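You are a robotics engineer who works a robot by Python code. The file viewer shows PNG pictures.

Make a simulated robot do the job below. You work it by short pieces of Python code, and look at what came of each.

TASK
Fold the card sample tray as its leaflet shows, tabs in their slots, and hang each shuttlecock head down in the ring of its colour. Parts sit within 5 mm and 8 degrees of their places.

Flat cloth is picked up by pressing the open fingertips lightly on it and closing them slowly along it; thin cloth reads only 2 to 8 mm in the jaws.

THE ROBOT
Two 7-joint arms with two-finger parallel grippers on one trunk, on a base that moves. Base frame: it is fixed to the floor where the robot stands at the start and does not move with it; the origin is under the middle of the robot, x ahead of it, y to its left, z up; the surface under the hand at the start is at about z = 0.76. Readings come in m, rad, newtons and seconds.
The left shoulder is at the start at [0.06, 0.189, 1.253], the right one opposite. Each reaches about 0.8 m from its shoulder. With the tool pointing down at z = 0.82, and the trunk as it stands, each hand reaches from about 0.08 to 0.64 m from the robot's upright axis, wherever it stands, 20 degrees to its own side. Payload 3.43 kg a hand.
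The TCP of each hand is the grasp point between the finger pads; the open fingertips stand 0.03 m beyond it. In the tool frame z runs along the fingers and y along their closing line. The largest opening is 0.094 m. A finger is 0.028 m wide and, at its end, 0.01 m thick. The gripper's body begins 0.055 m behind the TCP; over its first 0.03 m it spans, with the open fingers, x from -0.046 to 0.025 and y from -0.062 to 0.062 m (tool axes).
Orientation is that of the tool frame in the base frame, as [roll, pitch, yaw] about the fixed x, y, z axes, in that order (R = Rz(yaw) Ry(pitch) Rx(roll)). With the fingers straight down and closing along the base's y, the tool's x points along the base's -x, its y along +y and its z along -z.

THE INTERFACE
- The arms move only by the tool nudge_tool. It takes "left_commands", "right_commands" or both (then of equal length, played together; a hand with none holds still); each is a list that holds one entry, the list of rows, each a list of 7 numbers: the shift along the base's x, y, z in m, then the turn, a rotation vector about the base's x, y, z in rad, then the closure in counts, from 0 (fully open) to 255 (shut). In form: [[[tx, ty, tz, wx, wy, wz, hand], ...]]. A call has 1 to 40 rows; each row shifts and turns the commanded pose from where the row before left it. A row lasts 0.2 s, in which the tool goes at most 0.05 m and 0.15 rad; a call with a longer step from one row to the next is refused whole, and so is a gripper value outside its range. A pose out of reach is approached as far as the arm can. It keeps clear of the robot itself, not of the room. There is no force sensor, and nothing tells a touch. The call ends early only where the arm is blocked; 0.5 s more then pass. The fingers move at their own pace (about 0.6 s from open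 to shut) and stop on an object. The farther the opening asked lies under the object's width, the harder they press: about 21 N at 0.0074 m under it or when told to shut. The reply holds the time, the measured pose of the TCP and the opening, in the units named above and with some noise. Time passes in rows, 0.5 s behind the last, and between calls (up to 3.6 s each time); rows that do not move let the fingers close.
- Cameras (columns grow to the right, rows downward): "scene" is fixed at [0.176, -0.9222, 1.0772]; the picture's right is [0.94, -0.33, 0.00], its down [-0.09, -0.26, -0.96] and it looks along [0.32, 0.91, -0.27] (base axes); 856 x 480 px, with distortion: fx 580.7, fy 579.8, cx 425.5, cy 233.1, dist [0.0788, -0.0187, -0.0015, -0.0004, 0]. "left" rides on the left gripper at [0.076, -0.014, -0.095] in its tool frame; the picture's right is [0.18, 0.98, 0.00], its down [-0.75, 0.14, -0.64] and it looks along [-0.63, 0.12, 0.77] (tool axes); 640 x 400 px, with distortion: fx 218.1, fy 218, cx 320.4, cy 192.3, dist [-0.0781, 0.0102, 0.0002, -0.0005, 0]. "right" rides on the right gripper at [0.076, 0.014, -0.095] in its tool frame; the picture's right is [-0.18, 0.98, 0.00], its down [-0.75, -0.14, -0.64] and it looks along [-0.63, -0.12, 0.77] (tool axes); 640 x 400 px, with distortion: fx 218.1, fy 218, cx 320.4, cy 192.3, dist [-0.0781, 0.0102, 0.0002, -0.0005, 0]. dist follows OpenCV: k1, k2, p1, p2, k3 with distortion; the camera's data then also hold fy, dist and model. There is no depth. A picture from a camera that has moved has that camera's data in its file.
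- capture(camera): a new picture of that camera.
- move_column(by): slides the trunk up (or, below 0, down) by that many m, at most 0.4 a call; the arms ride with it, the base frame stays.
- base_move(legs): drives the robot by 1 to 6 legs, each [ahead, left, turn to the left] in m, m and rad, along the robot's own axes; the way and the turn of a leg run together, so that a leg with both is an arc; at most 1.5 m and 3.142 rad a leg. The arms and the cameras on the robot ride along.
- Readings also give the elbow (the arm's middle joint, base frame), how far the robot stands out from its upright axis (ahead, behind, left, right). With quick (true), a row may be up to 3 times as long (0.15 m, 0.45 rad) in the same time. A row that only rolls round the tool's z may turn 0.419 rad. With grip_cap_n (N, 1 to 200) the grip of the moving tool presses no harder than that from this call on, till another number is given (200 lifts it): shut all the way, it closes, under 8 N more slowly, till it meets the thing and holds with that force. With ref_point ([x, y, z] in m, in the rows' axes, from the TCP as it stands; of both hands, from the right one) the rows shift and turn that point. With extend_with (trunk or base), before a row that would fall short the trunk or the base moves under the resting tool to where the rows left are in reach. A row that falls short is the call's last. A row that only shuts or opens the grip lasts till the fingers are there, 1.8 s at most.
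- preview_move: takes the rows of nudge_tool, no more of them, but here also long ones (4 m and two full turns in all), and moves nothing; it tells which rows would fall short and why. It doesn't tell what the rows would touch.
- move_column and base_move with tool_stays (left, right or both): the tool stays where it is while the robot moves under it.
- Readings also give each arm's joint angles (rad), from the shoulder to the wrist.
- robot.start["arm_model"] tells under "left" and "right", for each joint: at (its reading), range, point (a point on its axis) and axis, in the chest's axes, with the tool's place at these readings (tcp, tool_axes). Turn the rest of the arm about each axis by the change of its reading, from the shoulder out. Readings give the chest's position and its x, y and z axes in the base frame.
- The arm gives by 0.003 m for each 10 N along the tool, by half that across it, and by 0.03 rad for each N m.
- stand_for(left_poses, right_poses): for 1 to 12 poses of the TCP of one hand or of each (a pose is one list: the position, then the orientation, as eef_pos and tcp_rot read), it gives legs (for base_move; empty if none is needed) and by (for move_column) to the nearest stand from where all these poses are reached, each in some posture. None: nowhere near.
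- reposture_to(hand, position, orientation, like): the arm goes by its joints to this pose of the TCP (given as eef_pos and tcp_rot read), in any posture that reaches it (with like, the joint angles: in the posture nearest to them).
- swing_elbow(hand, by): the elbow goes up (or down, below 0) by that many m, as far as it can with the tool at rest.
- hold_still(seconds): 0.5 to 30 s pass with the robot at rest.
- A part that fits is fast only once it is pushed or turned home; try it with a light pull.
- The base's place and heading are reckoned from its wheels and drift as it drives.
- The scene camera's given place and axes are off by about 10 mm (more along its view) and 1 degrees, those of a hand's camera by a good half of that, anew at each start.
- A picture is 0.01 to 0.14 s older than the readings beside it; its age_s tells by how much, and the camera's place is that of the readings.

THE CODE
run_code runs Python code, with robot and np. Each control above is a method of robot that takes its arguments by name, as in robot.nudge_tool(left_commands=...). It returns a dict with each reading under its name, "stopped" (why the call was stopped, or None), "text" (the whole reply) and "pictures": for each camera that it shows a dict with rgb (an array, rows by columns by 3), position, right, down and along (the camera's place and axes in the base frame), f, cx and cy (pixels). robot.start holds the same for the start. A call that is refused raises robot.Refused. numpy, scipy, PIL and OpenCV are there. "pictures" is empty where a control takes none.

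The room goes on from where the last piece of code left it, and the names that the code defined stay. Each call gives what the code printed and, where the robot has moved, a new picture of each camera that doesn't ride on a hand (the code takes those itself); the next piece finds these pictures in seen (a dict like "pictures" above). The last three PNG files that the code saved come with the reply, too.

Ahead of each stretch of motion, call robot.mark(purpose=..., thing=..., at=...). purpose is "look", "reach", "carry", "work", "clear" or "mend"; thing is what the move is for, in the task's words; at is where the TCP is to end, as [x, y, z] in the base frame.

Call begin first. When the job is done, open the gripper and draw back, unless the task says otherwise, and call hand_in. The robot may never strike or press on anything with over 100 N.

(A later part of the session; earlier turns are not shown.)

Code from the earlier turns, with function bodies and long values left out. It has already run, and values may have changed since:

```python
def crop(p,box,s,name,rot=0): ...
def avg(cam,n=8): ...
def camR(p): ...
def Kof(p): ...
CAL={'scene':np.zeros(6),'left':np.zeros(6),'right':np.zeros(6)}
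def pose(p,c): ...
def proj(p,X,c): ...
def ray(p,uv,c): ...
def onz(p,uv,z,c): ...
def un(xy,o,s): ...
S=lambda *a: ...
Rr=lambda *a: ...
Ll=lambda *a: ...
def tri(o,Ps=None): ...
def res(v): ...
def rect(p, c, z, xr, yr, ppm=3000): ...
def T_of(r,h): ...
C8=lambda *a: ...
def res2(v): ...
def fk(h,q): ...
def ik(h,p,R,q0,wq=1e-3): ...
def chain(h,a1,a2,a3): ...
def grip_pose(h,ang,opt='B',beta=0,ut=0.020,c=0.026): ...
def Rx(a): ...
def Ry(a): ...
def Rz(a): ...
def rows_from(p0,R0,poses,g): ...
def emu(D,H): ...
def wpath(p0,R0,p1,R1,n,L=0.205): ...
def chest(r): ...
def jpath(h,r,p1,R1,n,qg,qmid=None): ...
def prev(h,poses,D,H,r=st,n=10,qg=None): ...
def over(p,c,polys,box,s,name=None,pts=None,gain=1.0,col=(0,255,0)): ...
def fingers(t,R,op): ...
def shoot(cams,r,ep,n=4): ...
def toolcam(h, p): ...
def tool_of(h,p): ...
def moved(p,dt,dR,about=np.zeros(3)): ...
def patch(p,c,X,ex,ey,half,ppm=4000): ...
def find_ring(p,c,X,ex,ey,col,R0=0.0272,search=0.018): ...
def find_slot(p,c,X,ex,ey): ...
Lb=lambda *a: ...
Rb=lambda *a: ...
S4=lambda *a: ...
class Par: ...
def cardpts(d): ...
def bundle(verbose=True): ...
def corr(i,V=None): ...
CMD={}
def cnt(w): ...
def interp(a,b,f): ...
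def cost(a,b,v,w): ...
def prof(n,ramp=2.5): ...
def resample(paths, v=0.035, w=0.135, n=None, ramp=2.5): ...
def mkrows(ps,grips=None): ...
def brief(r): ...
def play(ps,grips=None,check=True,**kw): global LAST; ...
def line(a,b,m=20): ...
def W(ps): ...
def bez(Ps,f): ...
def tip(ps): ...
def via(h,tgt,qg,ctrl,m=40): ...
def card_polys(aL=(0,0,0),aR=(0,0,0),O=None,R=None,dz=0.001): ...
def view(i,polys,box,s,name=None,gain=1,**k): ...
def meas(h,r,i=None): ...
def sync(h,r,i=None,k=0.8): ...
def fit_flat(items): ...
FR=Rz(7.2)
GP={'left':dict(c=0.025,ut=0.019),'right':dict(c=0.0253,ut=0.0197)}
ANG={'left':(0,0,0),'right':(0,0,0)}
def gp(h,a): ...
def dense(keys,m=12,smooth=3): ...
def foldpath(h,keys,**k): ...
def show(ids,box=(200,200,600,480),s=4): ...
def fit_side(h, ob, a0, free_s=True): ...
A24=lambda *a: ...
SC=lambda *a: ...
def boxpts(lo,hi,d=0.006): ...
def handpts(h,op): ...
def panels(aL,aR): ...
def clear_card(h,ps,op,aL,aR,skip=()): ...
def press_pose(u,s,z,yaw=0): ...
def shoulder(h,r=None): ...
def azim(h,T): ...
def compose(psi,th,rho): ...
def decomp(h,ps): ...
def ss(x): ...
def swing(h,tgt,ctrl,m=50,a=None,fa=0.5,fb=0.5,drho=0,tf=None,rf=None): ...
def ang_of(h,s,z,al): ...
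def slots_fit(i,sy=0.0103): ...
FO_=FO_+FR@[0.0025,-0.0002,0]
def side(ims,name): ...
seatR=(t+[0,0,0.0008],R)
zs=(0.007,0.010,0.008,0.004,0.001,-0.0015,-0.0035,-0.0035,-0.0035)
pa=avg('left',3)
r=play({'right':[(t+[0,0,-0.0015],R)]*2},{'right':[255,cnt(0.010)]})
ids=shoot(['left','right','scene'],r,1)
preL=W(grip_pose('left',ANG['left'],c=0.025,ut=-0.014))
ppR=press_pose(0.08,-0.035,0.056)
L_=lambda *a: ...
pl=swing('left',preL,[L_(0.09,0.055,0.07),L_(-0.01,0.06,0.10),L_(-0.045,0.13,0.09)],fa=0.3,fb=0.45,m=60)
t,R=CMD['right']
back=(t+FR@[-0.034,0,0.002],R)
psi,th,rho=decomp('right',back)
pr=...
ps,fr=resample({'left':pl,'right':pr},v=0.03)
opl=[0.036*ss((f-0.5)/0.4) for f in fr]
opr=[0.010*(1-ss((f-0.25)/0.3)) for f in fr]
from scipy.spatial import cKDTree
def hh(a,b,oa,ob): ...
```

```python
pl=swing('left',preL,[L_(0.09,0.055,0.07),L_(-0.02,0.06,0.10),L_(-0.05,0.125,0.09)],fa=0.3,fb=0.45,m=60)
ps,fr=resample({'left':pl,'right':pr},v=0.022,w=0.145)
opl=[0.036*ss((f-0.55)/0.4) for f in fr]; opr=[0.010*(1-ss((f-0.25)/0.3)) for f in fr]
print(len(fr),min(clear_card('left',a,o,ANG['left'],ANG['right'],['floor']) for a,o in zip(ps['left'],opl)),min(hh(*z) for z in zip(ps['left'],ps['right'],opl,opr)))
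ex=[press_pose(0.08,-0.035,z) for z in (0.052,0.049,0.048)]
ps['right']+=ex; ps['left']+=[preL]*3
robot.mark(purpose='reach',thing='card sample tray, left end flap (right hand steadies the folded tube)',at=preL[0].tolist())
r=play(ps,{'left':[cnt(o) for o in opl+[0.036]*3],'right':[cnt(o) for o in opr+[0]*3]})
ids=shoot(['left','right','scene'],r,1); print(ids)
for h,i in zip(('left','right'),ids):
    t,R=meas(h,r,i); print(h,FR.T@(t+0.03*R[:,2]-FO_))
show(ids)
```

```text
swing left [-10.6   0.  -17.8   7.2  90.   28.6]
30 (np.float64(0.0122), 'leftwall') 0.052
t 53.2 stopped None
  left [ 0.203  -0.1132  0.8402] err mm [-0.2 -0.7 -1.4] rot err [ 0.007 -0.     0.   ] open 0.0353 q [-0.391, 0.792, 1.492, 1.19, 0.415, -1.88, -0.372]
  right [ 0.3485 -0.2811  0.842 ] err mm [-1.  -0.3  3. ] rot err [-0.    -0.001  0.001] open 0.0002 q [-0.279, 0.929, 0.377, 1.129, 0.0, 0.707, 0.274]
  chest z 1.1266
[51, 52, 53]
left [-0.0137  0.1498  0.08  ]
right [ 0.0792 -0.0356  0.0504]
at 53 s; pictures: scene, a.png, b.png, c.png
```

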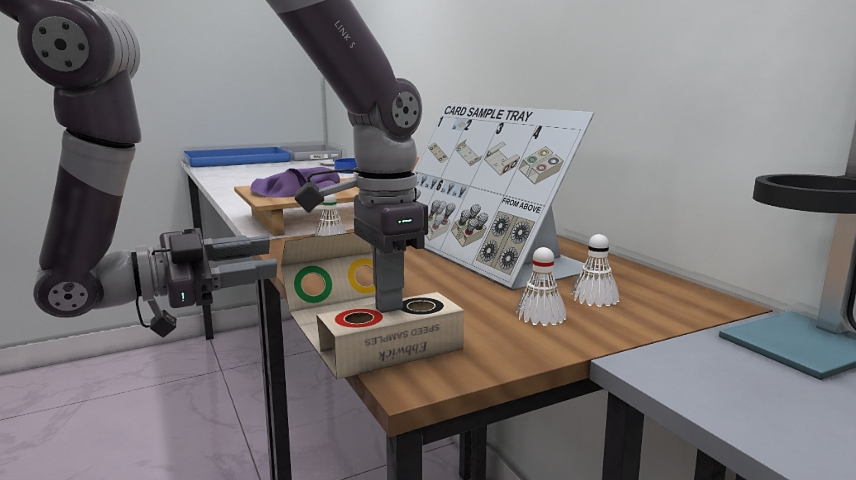

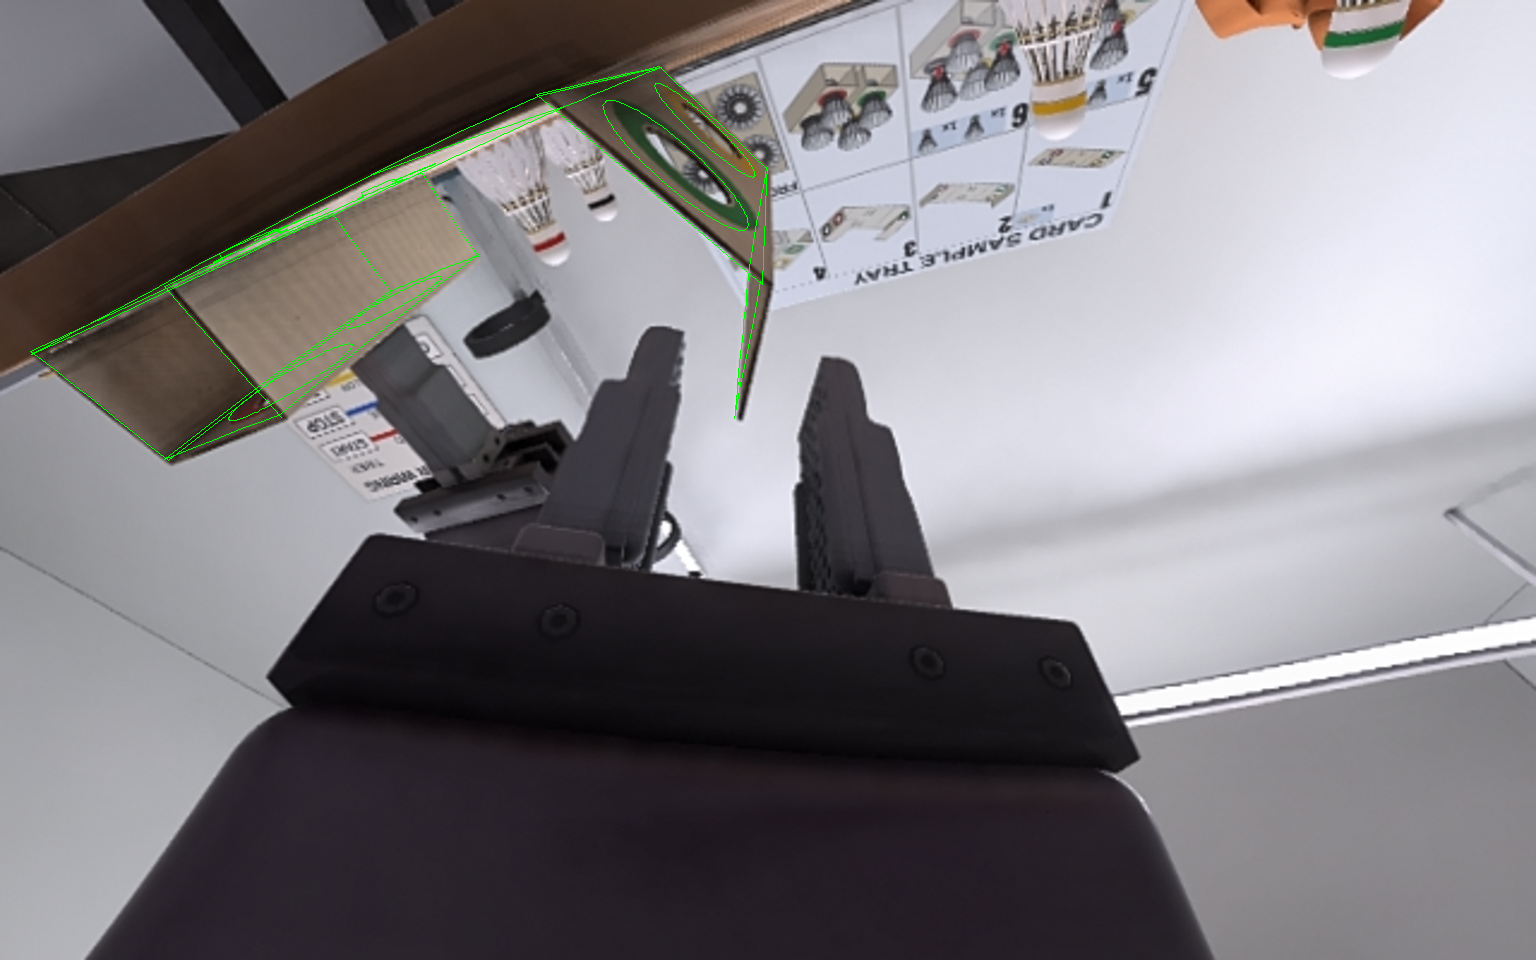

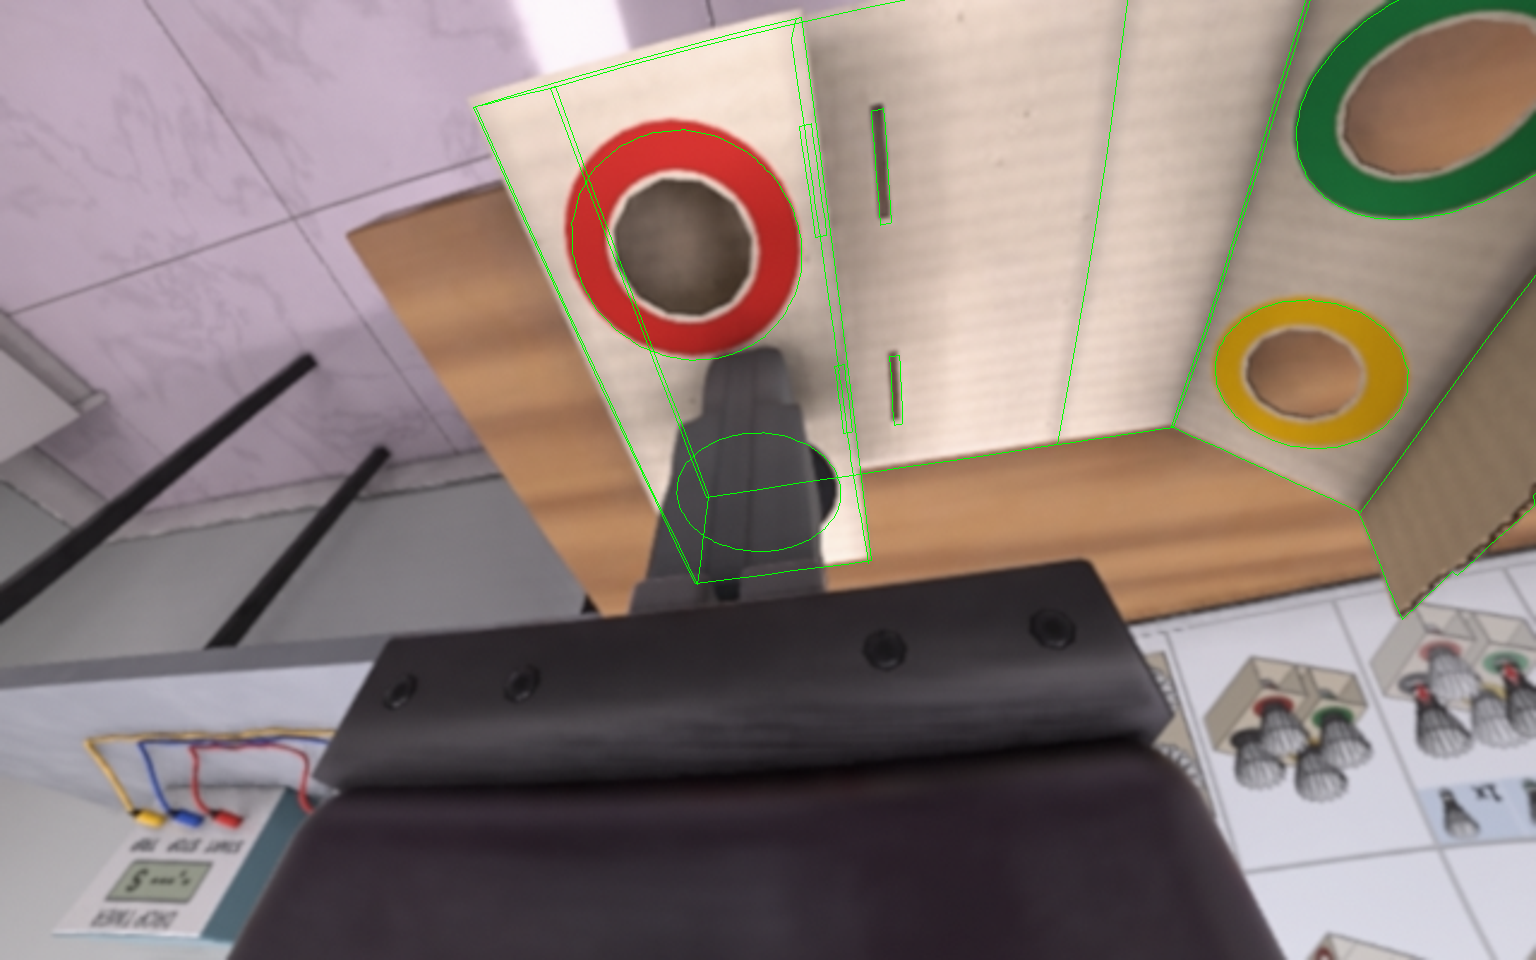

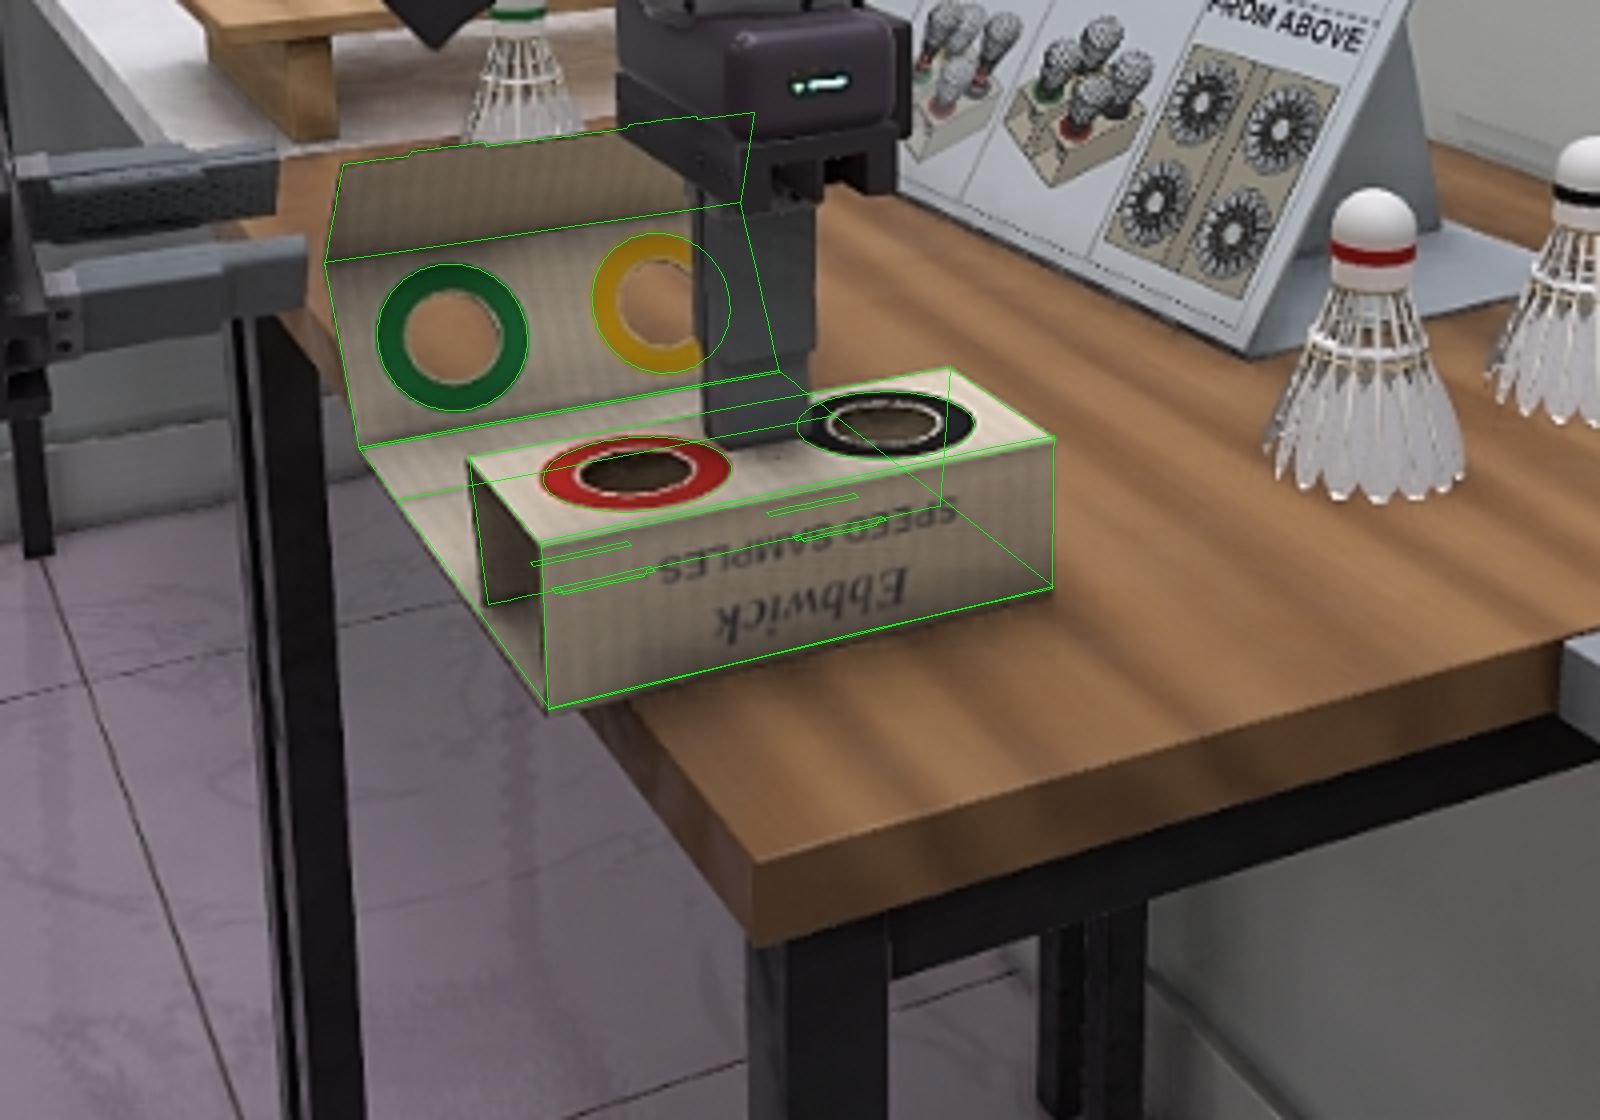

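```python
FO_=FO_+FR@[-0.0008,0,0]
sync('left',r,51,0.7)
g0=gp('left',ANG['left'])
hovL=ang_of('left',0.0100,0.0065,269); print(hovL)
keysL=[(15,72,75),(45,85,88),(72,87,92),hovL]
A=dense([ANG['left']]+keysL+[(90.5,89.5,91)]); test=[gp('left',a) for a in A[::2]]+[gp('left',A[-1])]
pv=robot.preview_move(**mkrows({'left':test}))['text']; print(pv)
print(min(clear_card('left',gp('left',a),0.002,a,ANG['right'],['leftflap']) for a in A[::2]),min(hh(p,CMD['right'],0.002,0) for p in test))
if 'every row' in pv:
    ps,fr=resample({'left':line(CMD['left'],g0)},v=0.015,ramp=1.5)
    gs=[cnt(0.036-0.018*f) for f in fr]+[255]; ps['left']+=[g0]
    robot.mark(purpose='reach',thing='card sample tray, left end flap',at=g0[0].tolist())
    r=play(ps,{'left':gs})
    ids=shoot(['left','right','scene'],r,1); print(ids)
    t,R=meas('left',r,ids[0]); print(FR.T@(t+0.03*R[:,2]-FO_),FR.T@(tip(g0)-FO_))
    pl=card_polys(ANG['left'],ANG['right'],dz=0)+fingers(t,R,0.002)
    view(ids[0],pl,(200,0,400,240),5,'a.png',gain=1.5); view(ids[2],pl,(240,210,400,320),8,'b.png',gain=1.3)
```

```text
(np.float64(89.06069821566304), np.float64(85.0228320816145), np.float64(94.91646970272515))
every row is in reach
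(np.float64(0.0044), 'rightflap') 0.053
t 54.9 stopped None
  left [ 0.2347 -0.1082  0.8415] err mm [-1.5  0.1 -0.1] rot err [ 0.005 -0.     0.001] open 0.0007 q [-0.314, 0.806, 1.429, 1.157, 0.33, -1.81, -0.424]
  right [ 0.3487 -0.2812  0.842 ] err mm [-0.8 -0.4  3. ] rot err [-0.001 -0.001  0.001] open 0.0002 q [-0.279, 0.929, 0.377, 1.129, -0.002, 0.707, 0.274]
  chest z 1.1267
[54, 55, 56]
[0.0189 0.1509 0.08  ] [0.02   0.1503 0.0806]
at 55 s; pictures: scene, a.png, b.png
```

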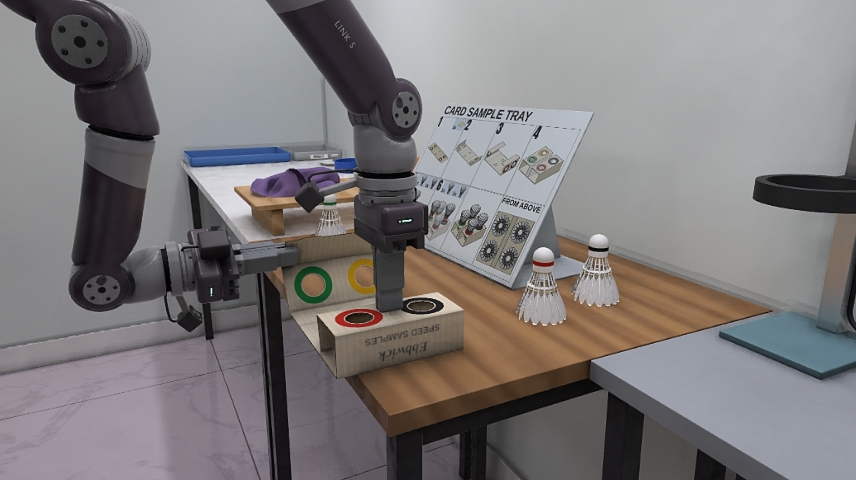

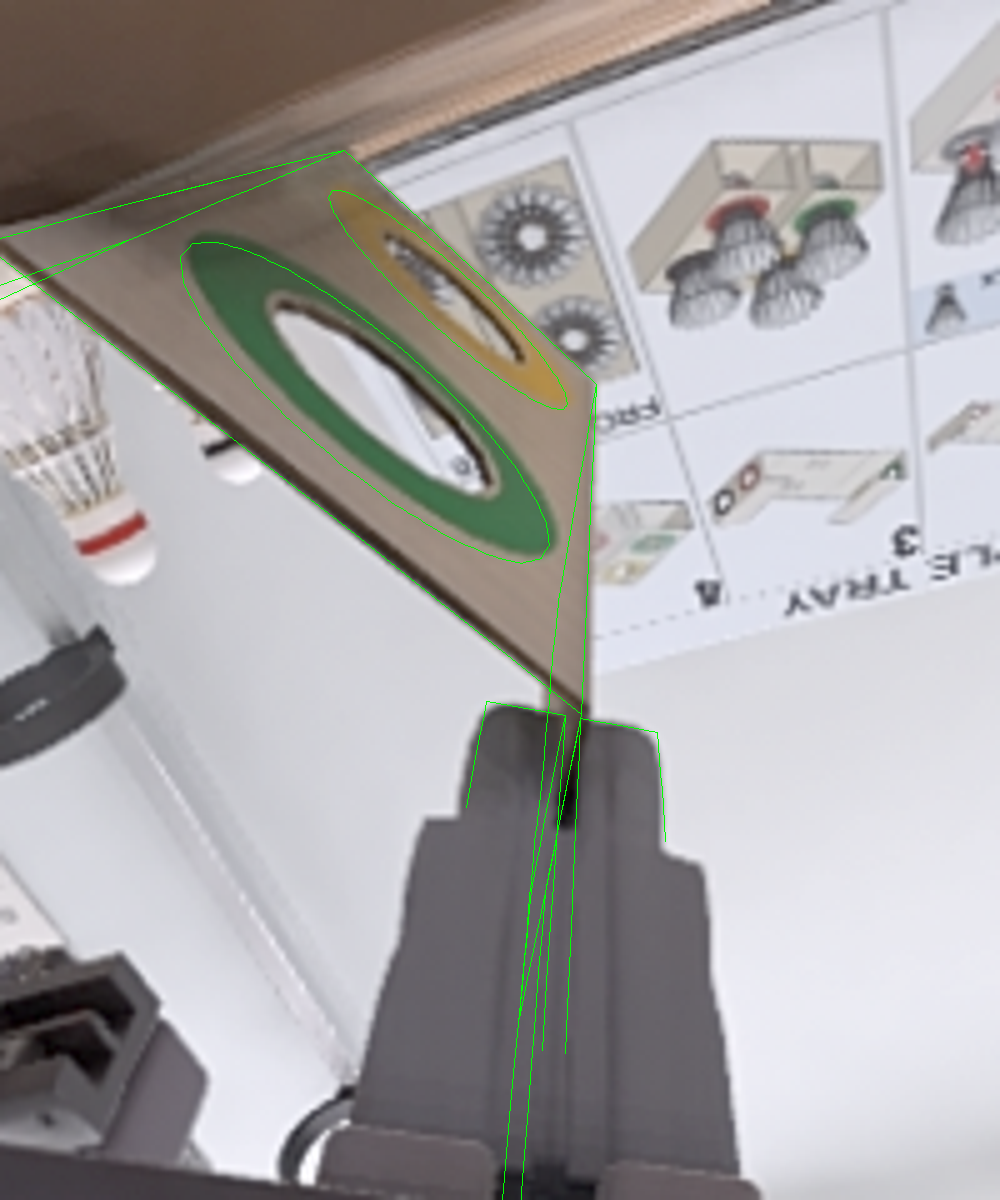

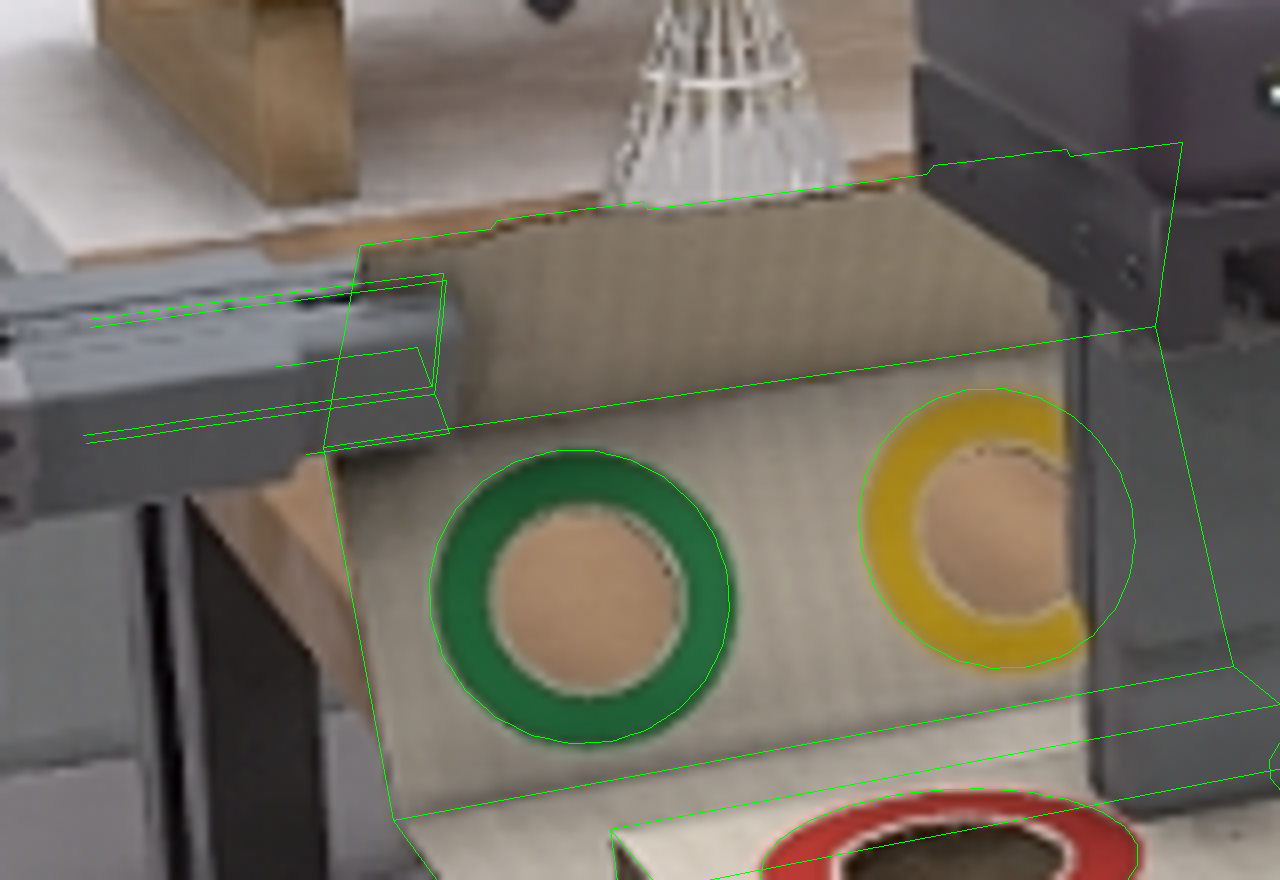

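```python
GP['left']=dict(c=0.0246,ut=0.0195)
ps,fr=resample({'left':foldpath('left',keysL)},v=0.018,w=0.13,ramp=2.5); print(len(fr))
robot.mark(purpose='work',thing='card sample tray, left wall and tabs',at=ps['left'][-1][0].tolist())
r=play(ps); ANG['left']=hovL
ids=shoot(['left','right','scene'],r,1); print(ids)
t,R=meas('left',r,ids[0]); print(FR.T@(t+0.03*R[:,2]-FO_),FR.T@(tip(CMD['left'])-FO_))
pl=card_polys(ANG['left'],ANG['right'],dz=-0.001); pf=card_polys()[:5]
side([view(ids[1],[],(310,0,420,230),6,gain=1.4),view(ids[1],pl[7:8]+pf,(310,0,420,230),6,gain=1.4)],'a.png')
view(ids[0],pl,(140,30,500,280),4,'b.png',gain=1.3); view(ids[2],pl,(260,260,480,390),7,'c.png',gain=1.3);
```

```text
23
t 59.8 stopped None
  left [ 0.2531 -0.2463  0.7925] err mm [-0.1  0.8 -0.9] rot err [ 0.008 -0.005  0.008] open 0.0007 q [-0.845, 1.258, 0.836, 1.199, 0.86, -1.677, -3.016]
  right [ 0.3513 -0.2815  0.8419] err mm [ 1.8 -0.7  2.9] rot err [-0.001 -0.002  0.001] open 0.0002 q [-0.278, 0.932, 0.356, 1.145, -0.003, 0.705, 0.276]
  chest z 1.1248
[57, 58, 59]
[0.0194 0.0108 0.0319] [0.0195 0.0105 0.0324]
at 60 s; pictures: scene, a.png, b.png, c.png
```

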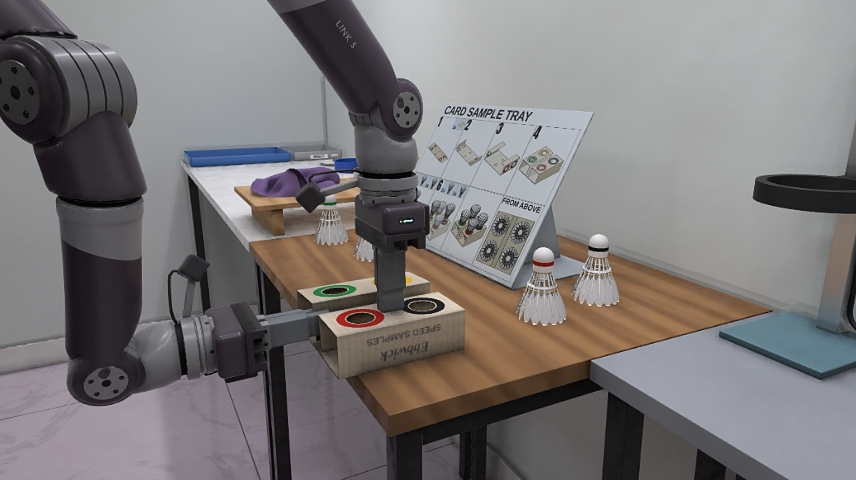

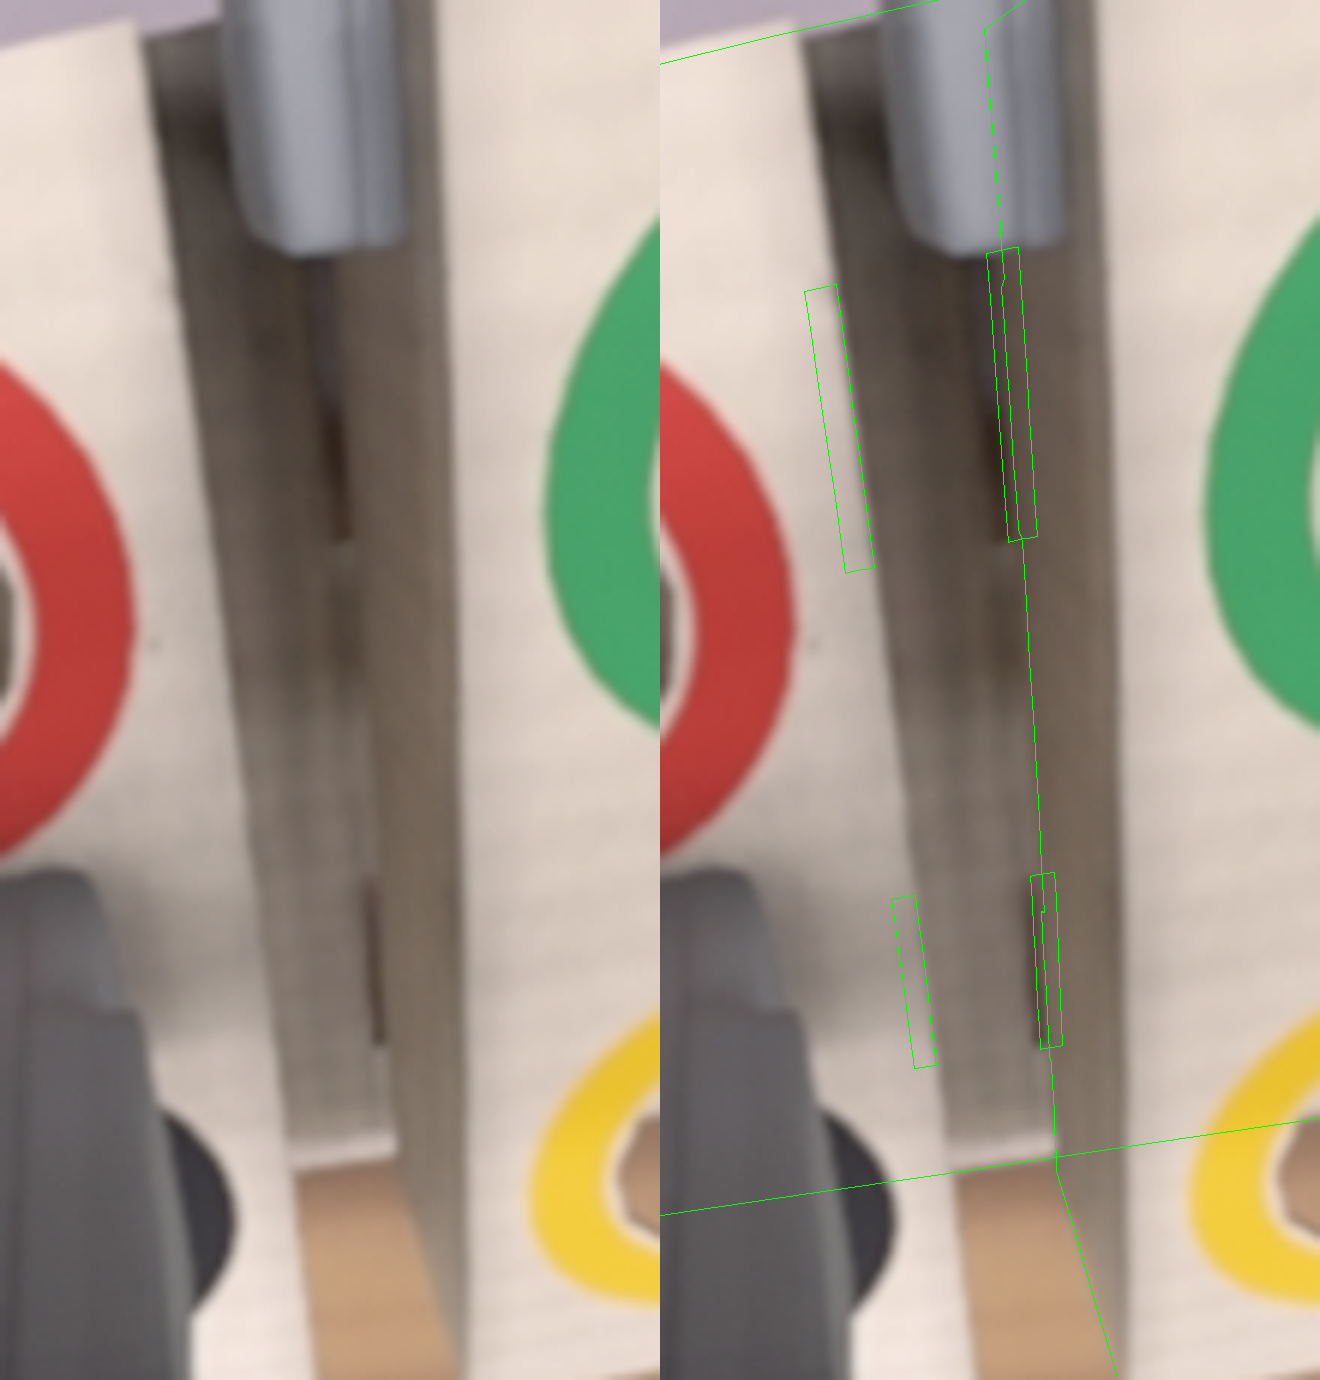

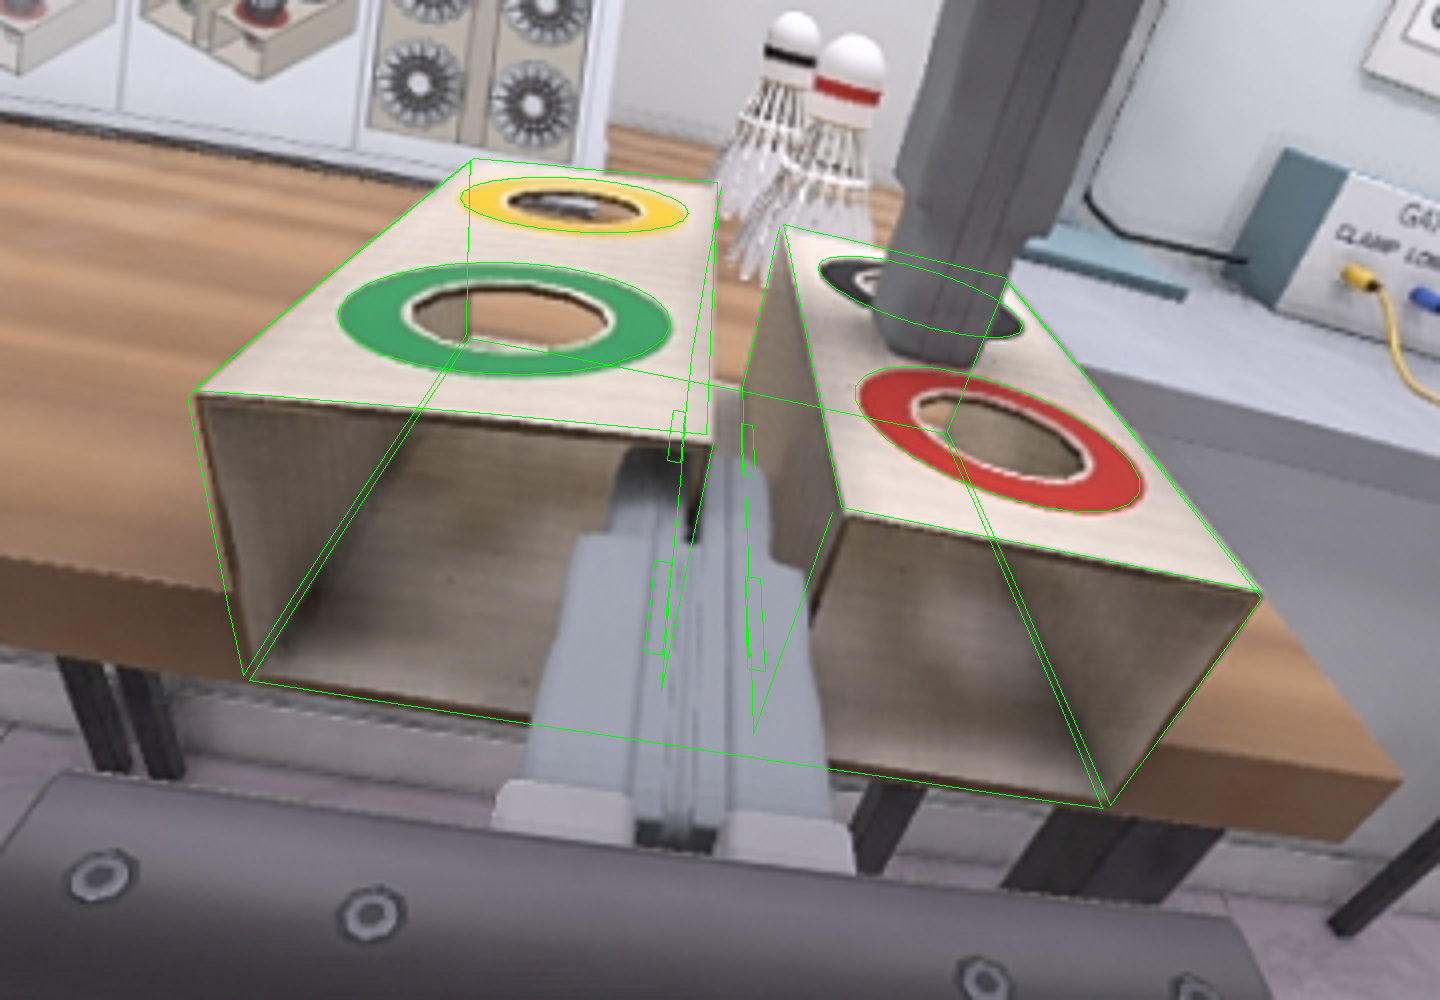

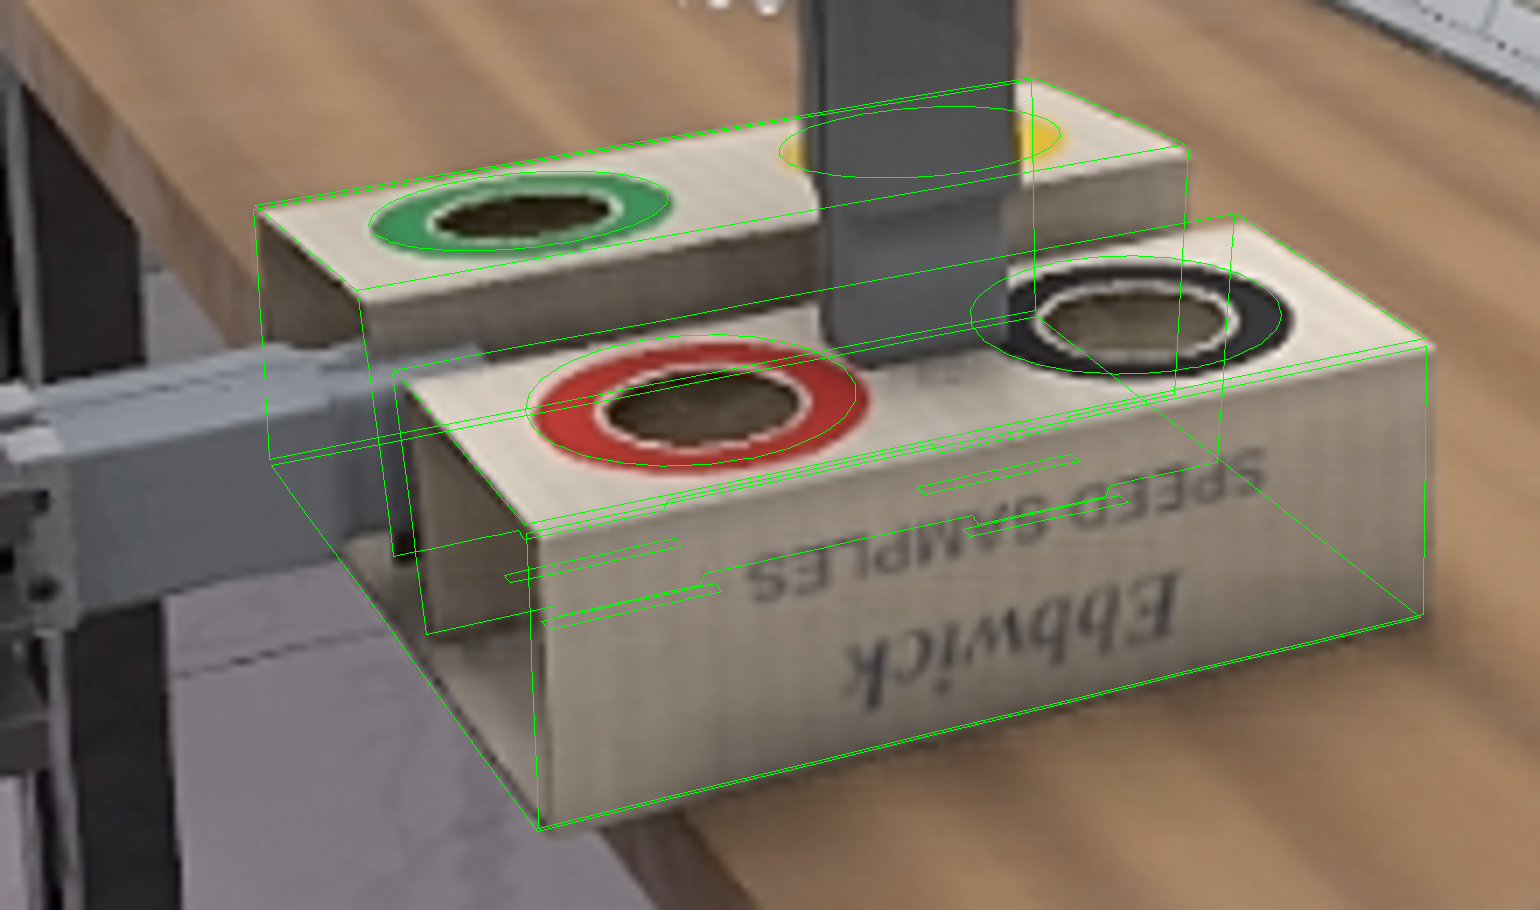

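```python
t,R=CMD['left']; hovLp=(t,R)
seq=[(-0.0006,-0.002),(-0.0011,-0.0045),(-0.0011,-0.007),(-0.0011,-0.009),(-0.0011,-0.011),(-0.0011,-0.011),(-0.0011,-0.011)]
ps={'left':[(t+FR@[0.0005,s_,z],R) for s_,z in seq]}
robot.mark(purpose='work',thing='card sample tray, left tabs into their slots',at=ps['left'][-1][0].tolist())
r=play(ps); ANG['left']=(90,90,90)
ids=shoot(['left','right','scene'],r,1); print(ids)
t,R=meas('left',r,ids[0]); print(FR.T@(t+0.03*R[:,2]-FO_),FR.T@(tip(CMD['left'])-FO_))
side([view(58,[],(310,0,420,230),6,gain=1.5),view(ids[1],[],(310,0,420,230),6,gain=1.5)],'a.png')
view(ids[0],[],(140,30,500,280),4,'b.png',gain=1.3); view(ids[2],[],(260,260,480,390),7,'c.png',gain=1.3);
```

```text
t 61.4 stopped None
  left [ 0.2544 -0.2494  0.7864] err mm [ 0.6 -1.2  4. ] rot err [ 0.009 -0.01   0.005] open 0.0007 q [-0.846, 1.295, 0.82, 1.168, 0.86, -1.674, -3.025]
  right [ 0.351  -0.2815  0.842 ] err mm [ 1.5 -0.7  3. ] rot err [-0.002 -0.005  0.002] open 0.0002 q [-0.278, 0.935, 0.356, 1.143, -0.005, 0.703, 0.276]
  chest z 1.1258
[60, 61, 62]
[0.0209 0.0082 0.0259] [0.02   0.0094 0.0214]
at 61 s; pictures: scene, a.png, b.png, c.png
```

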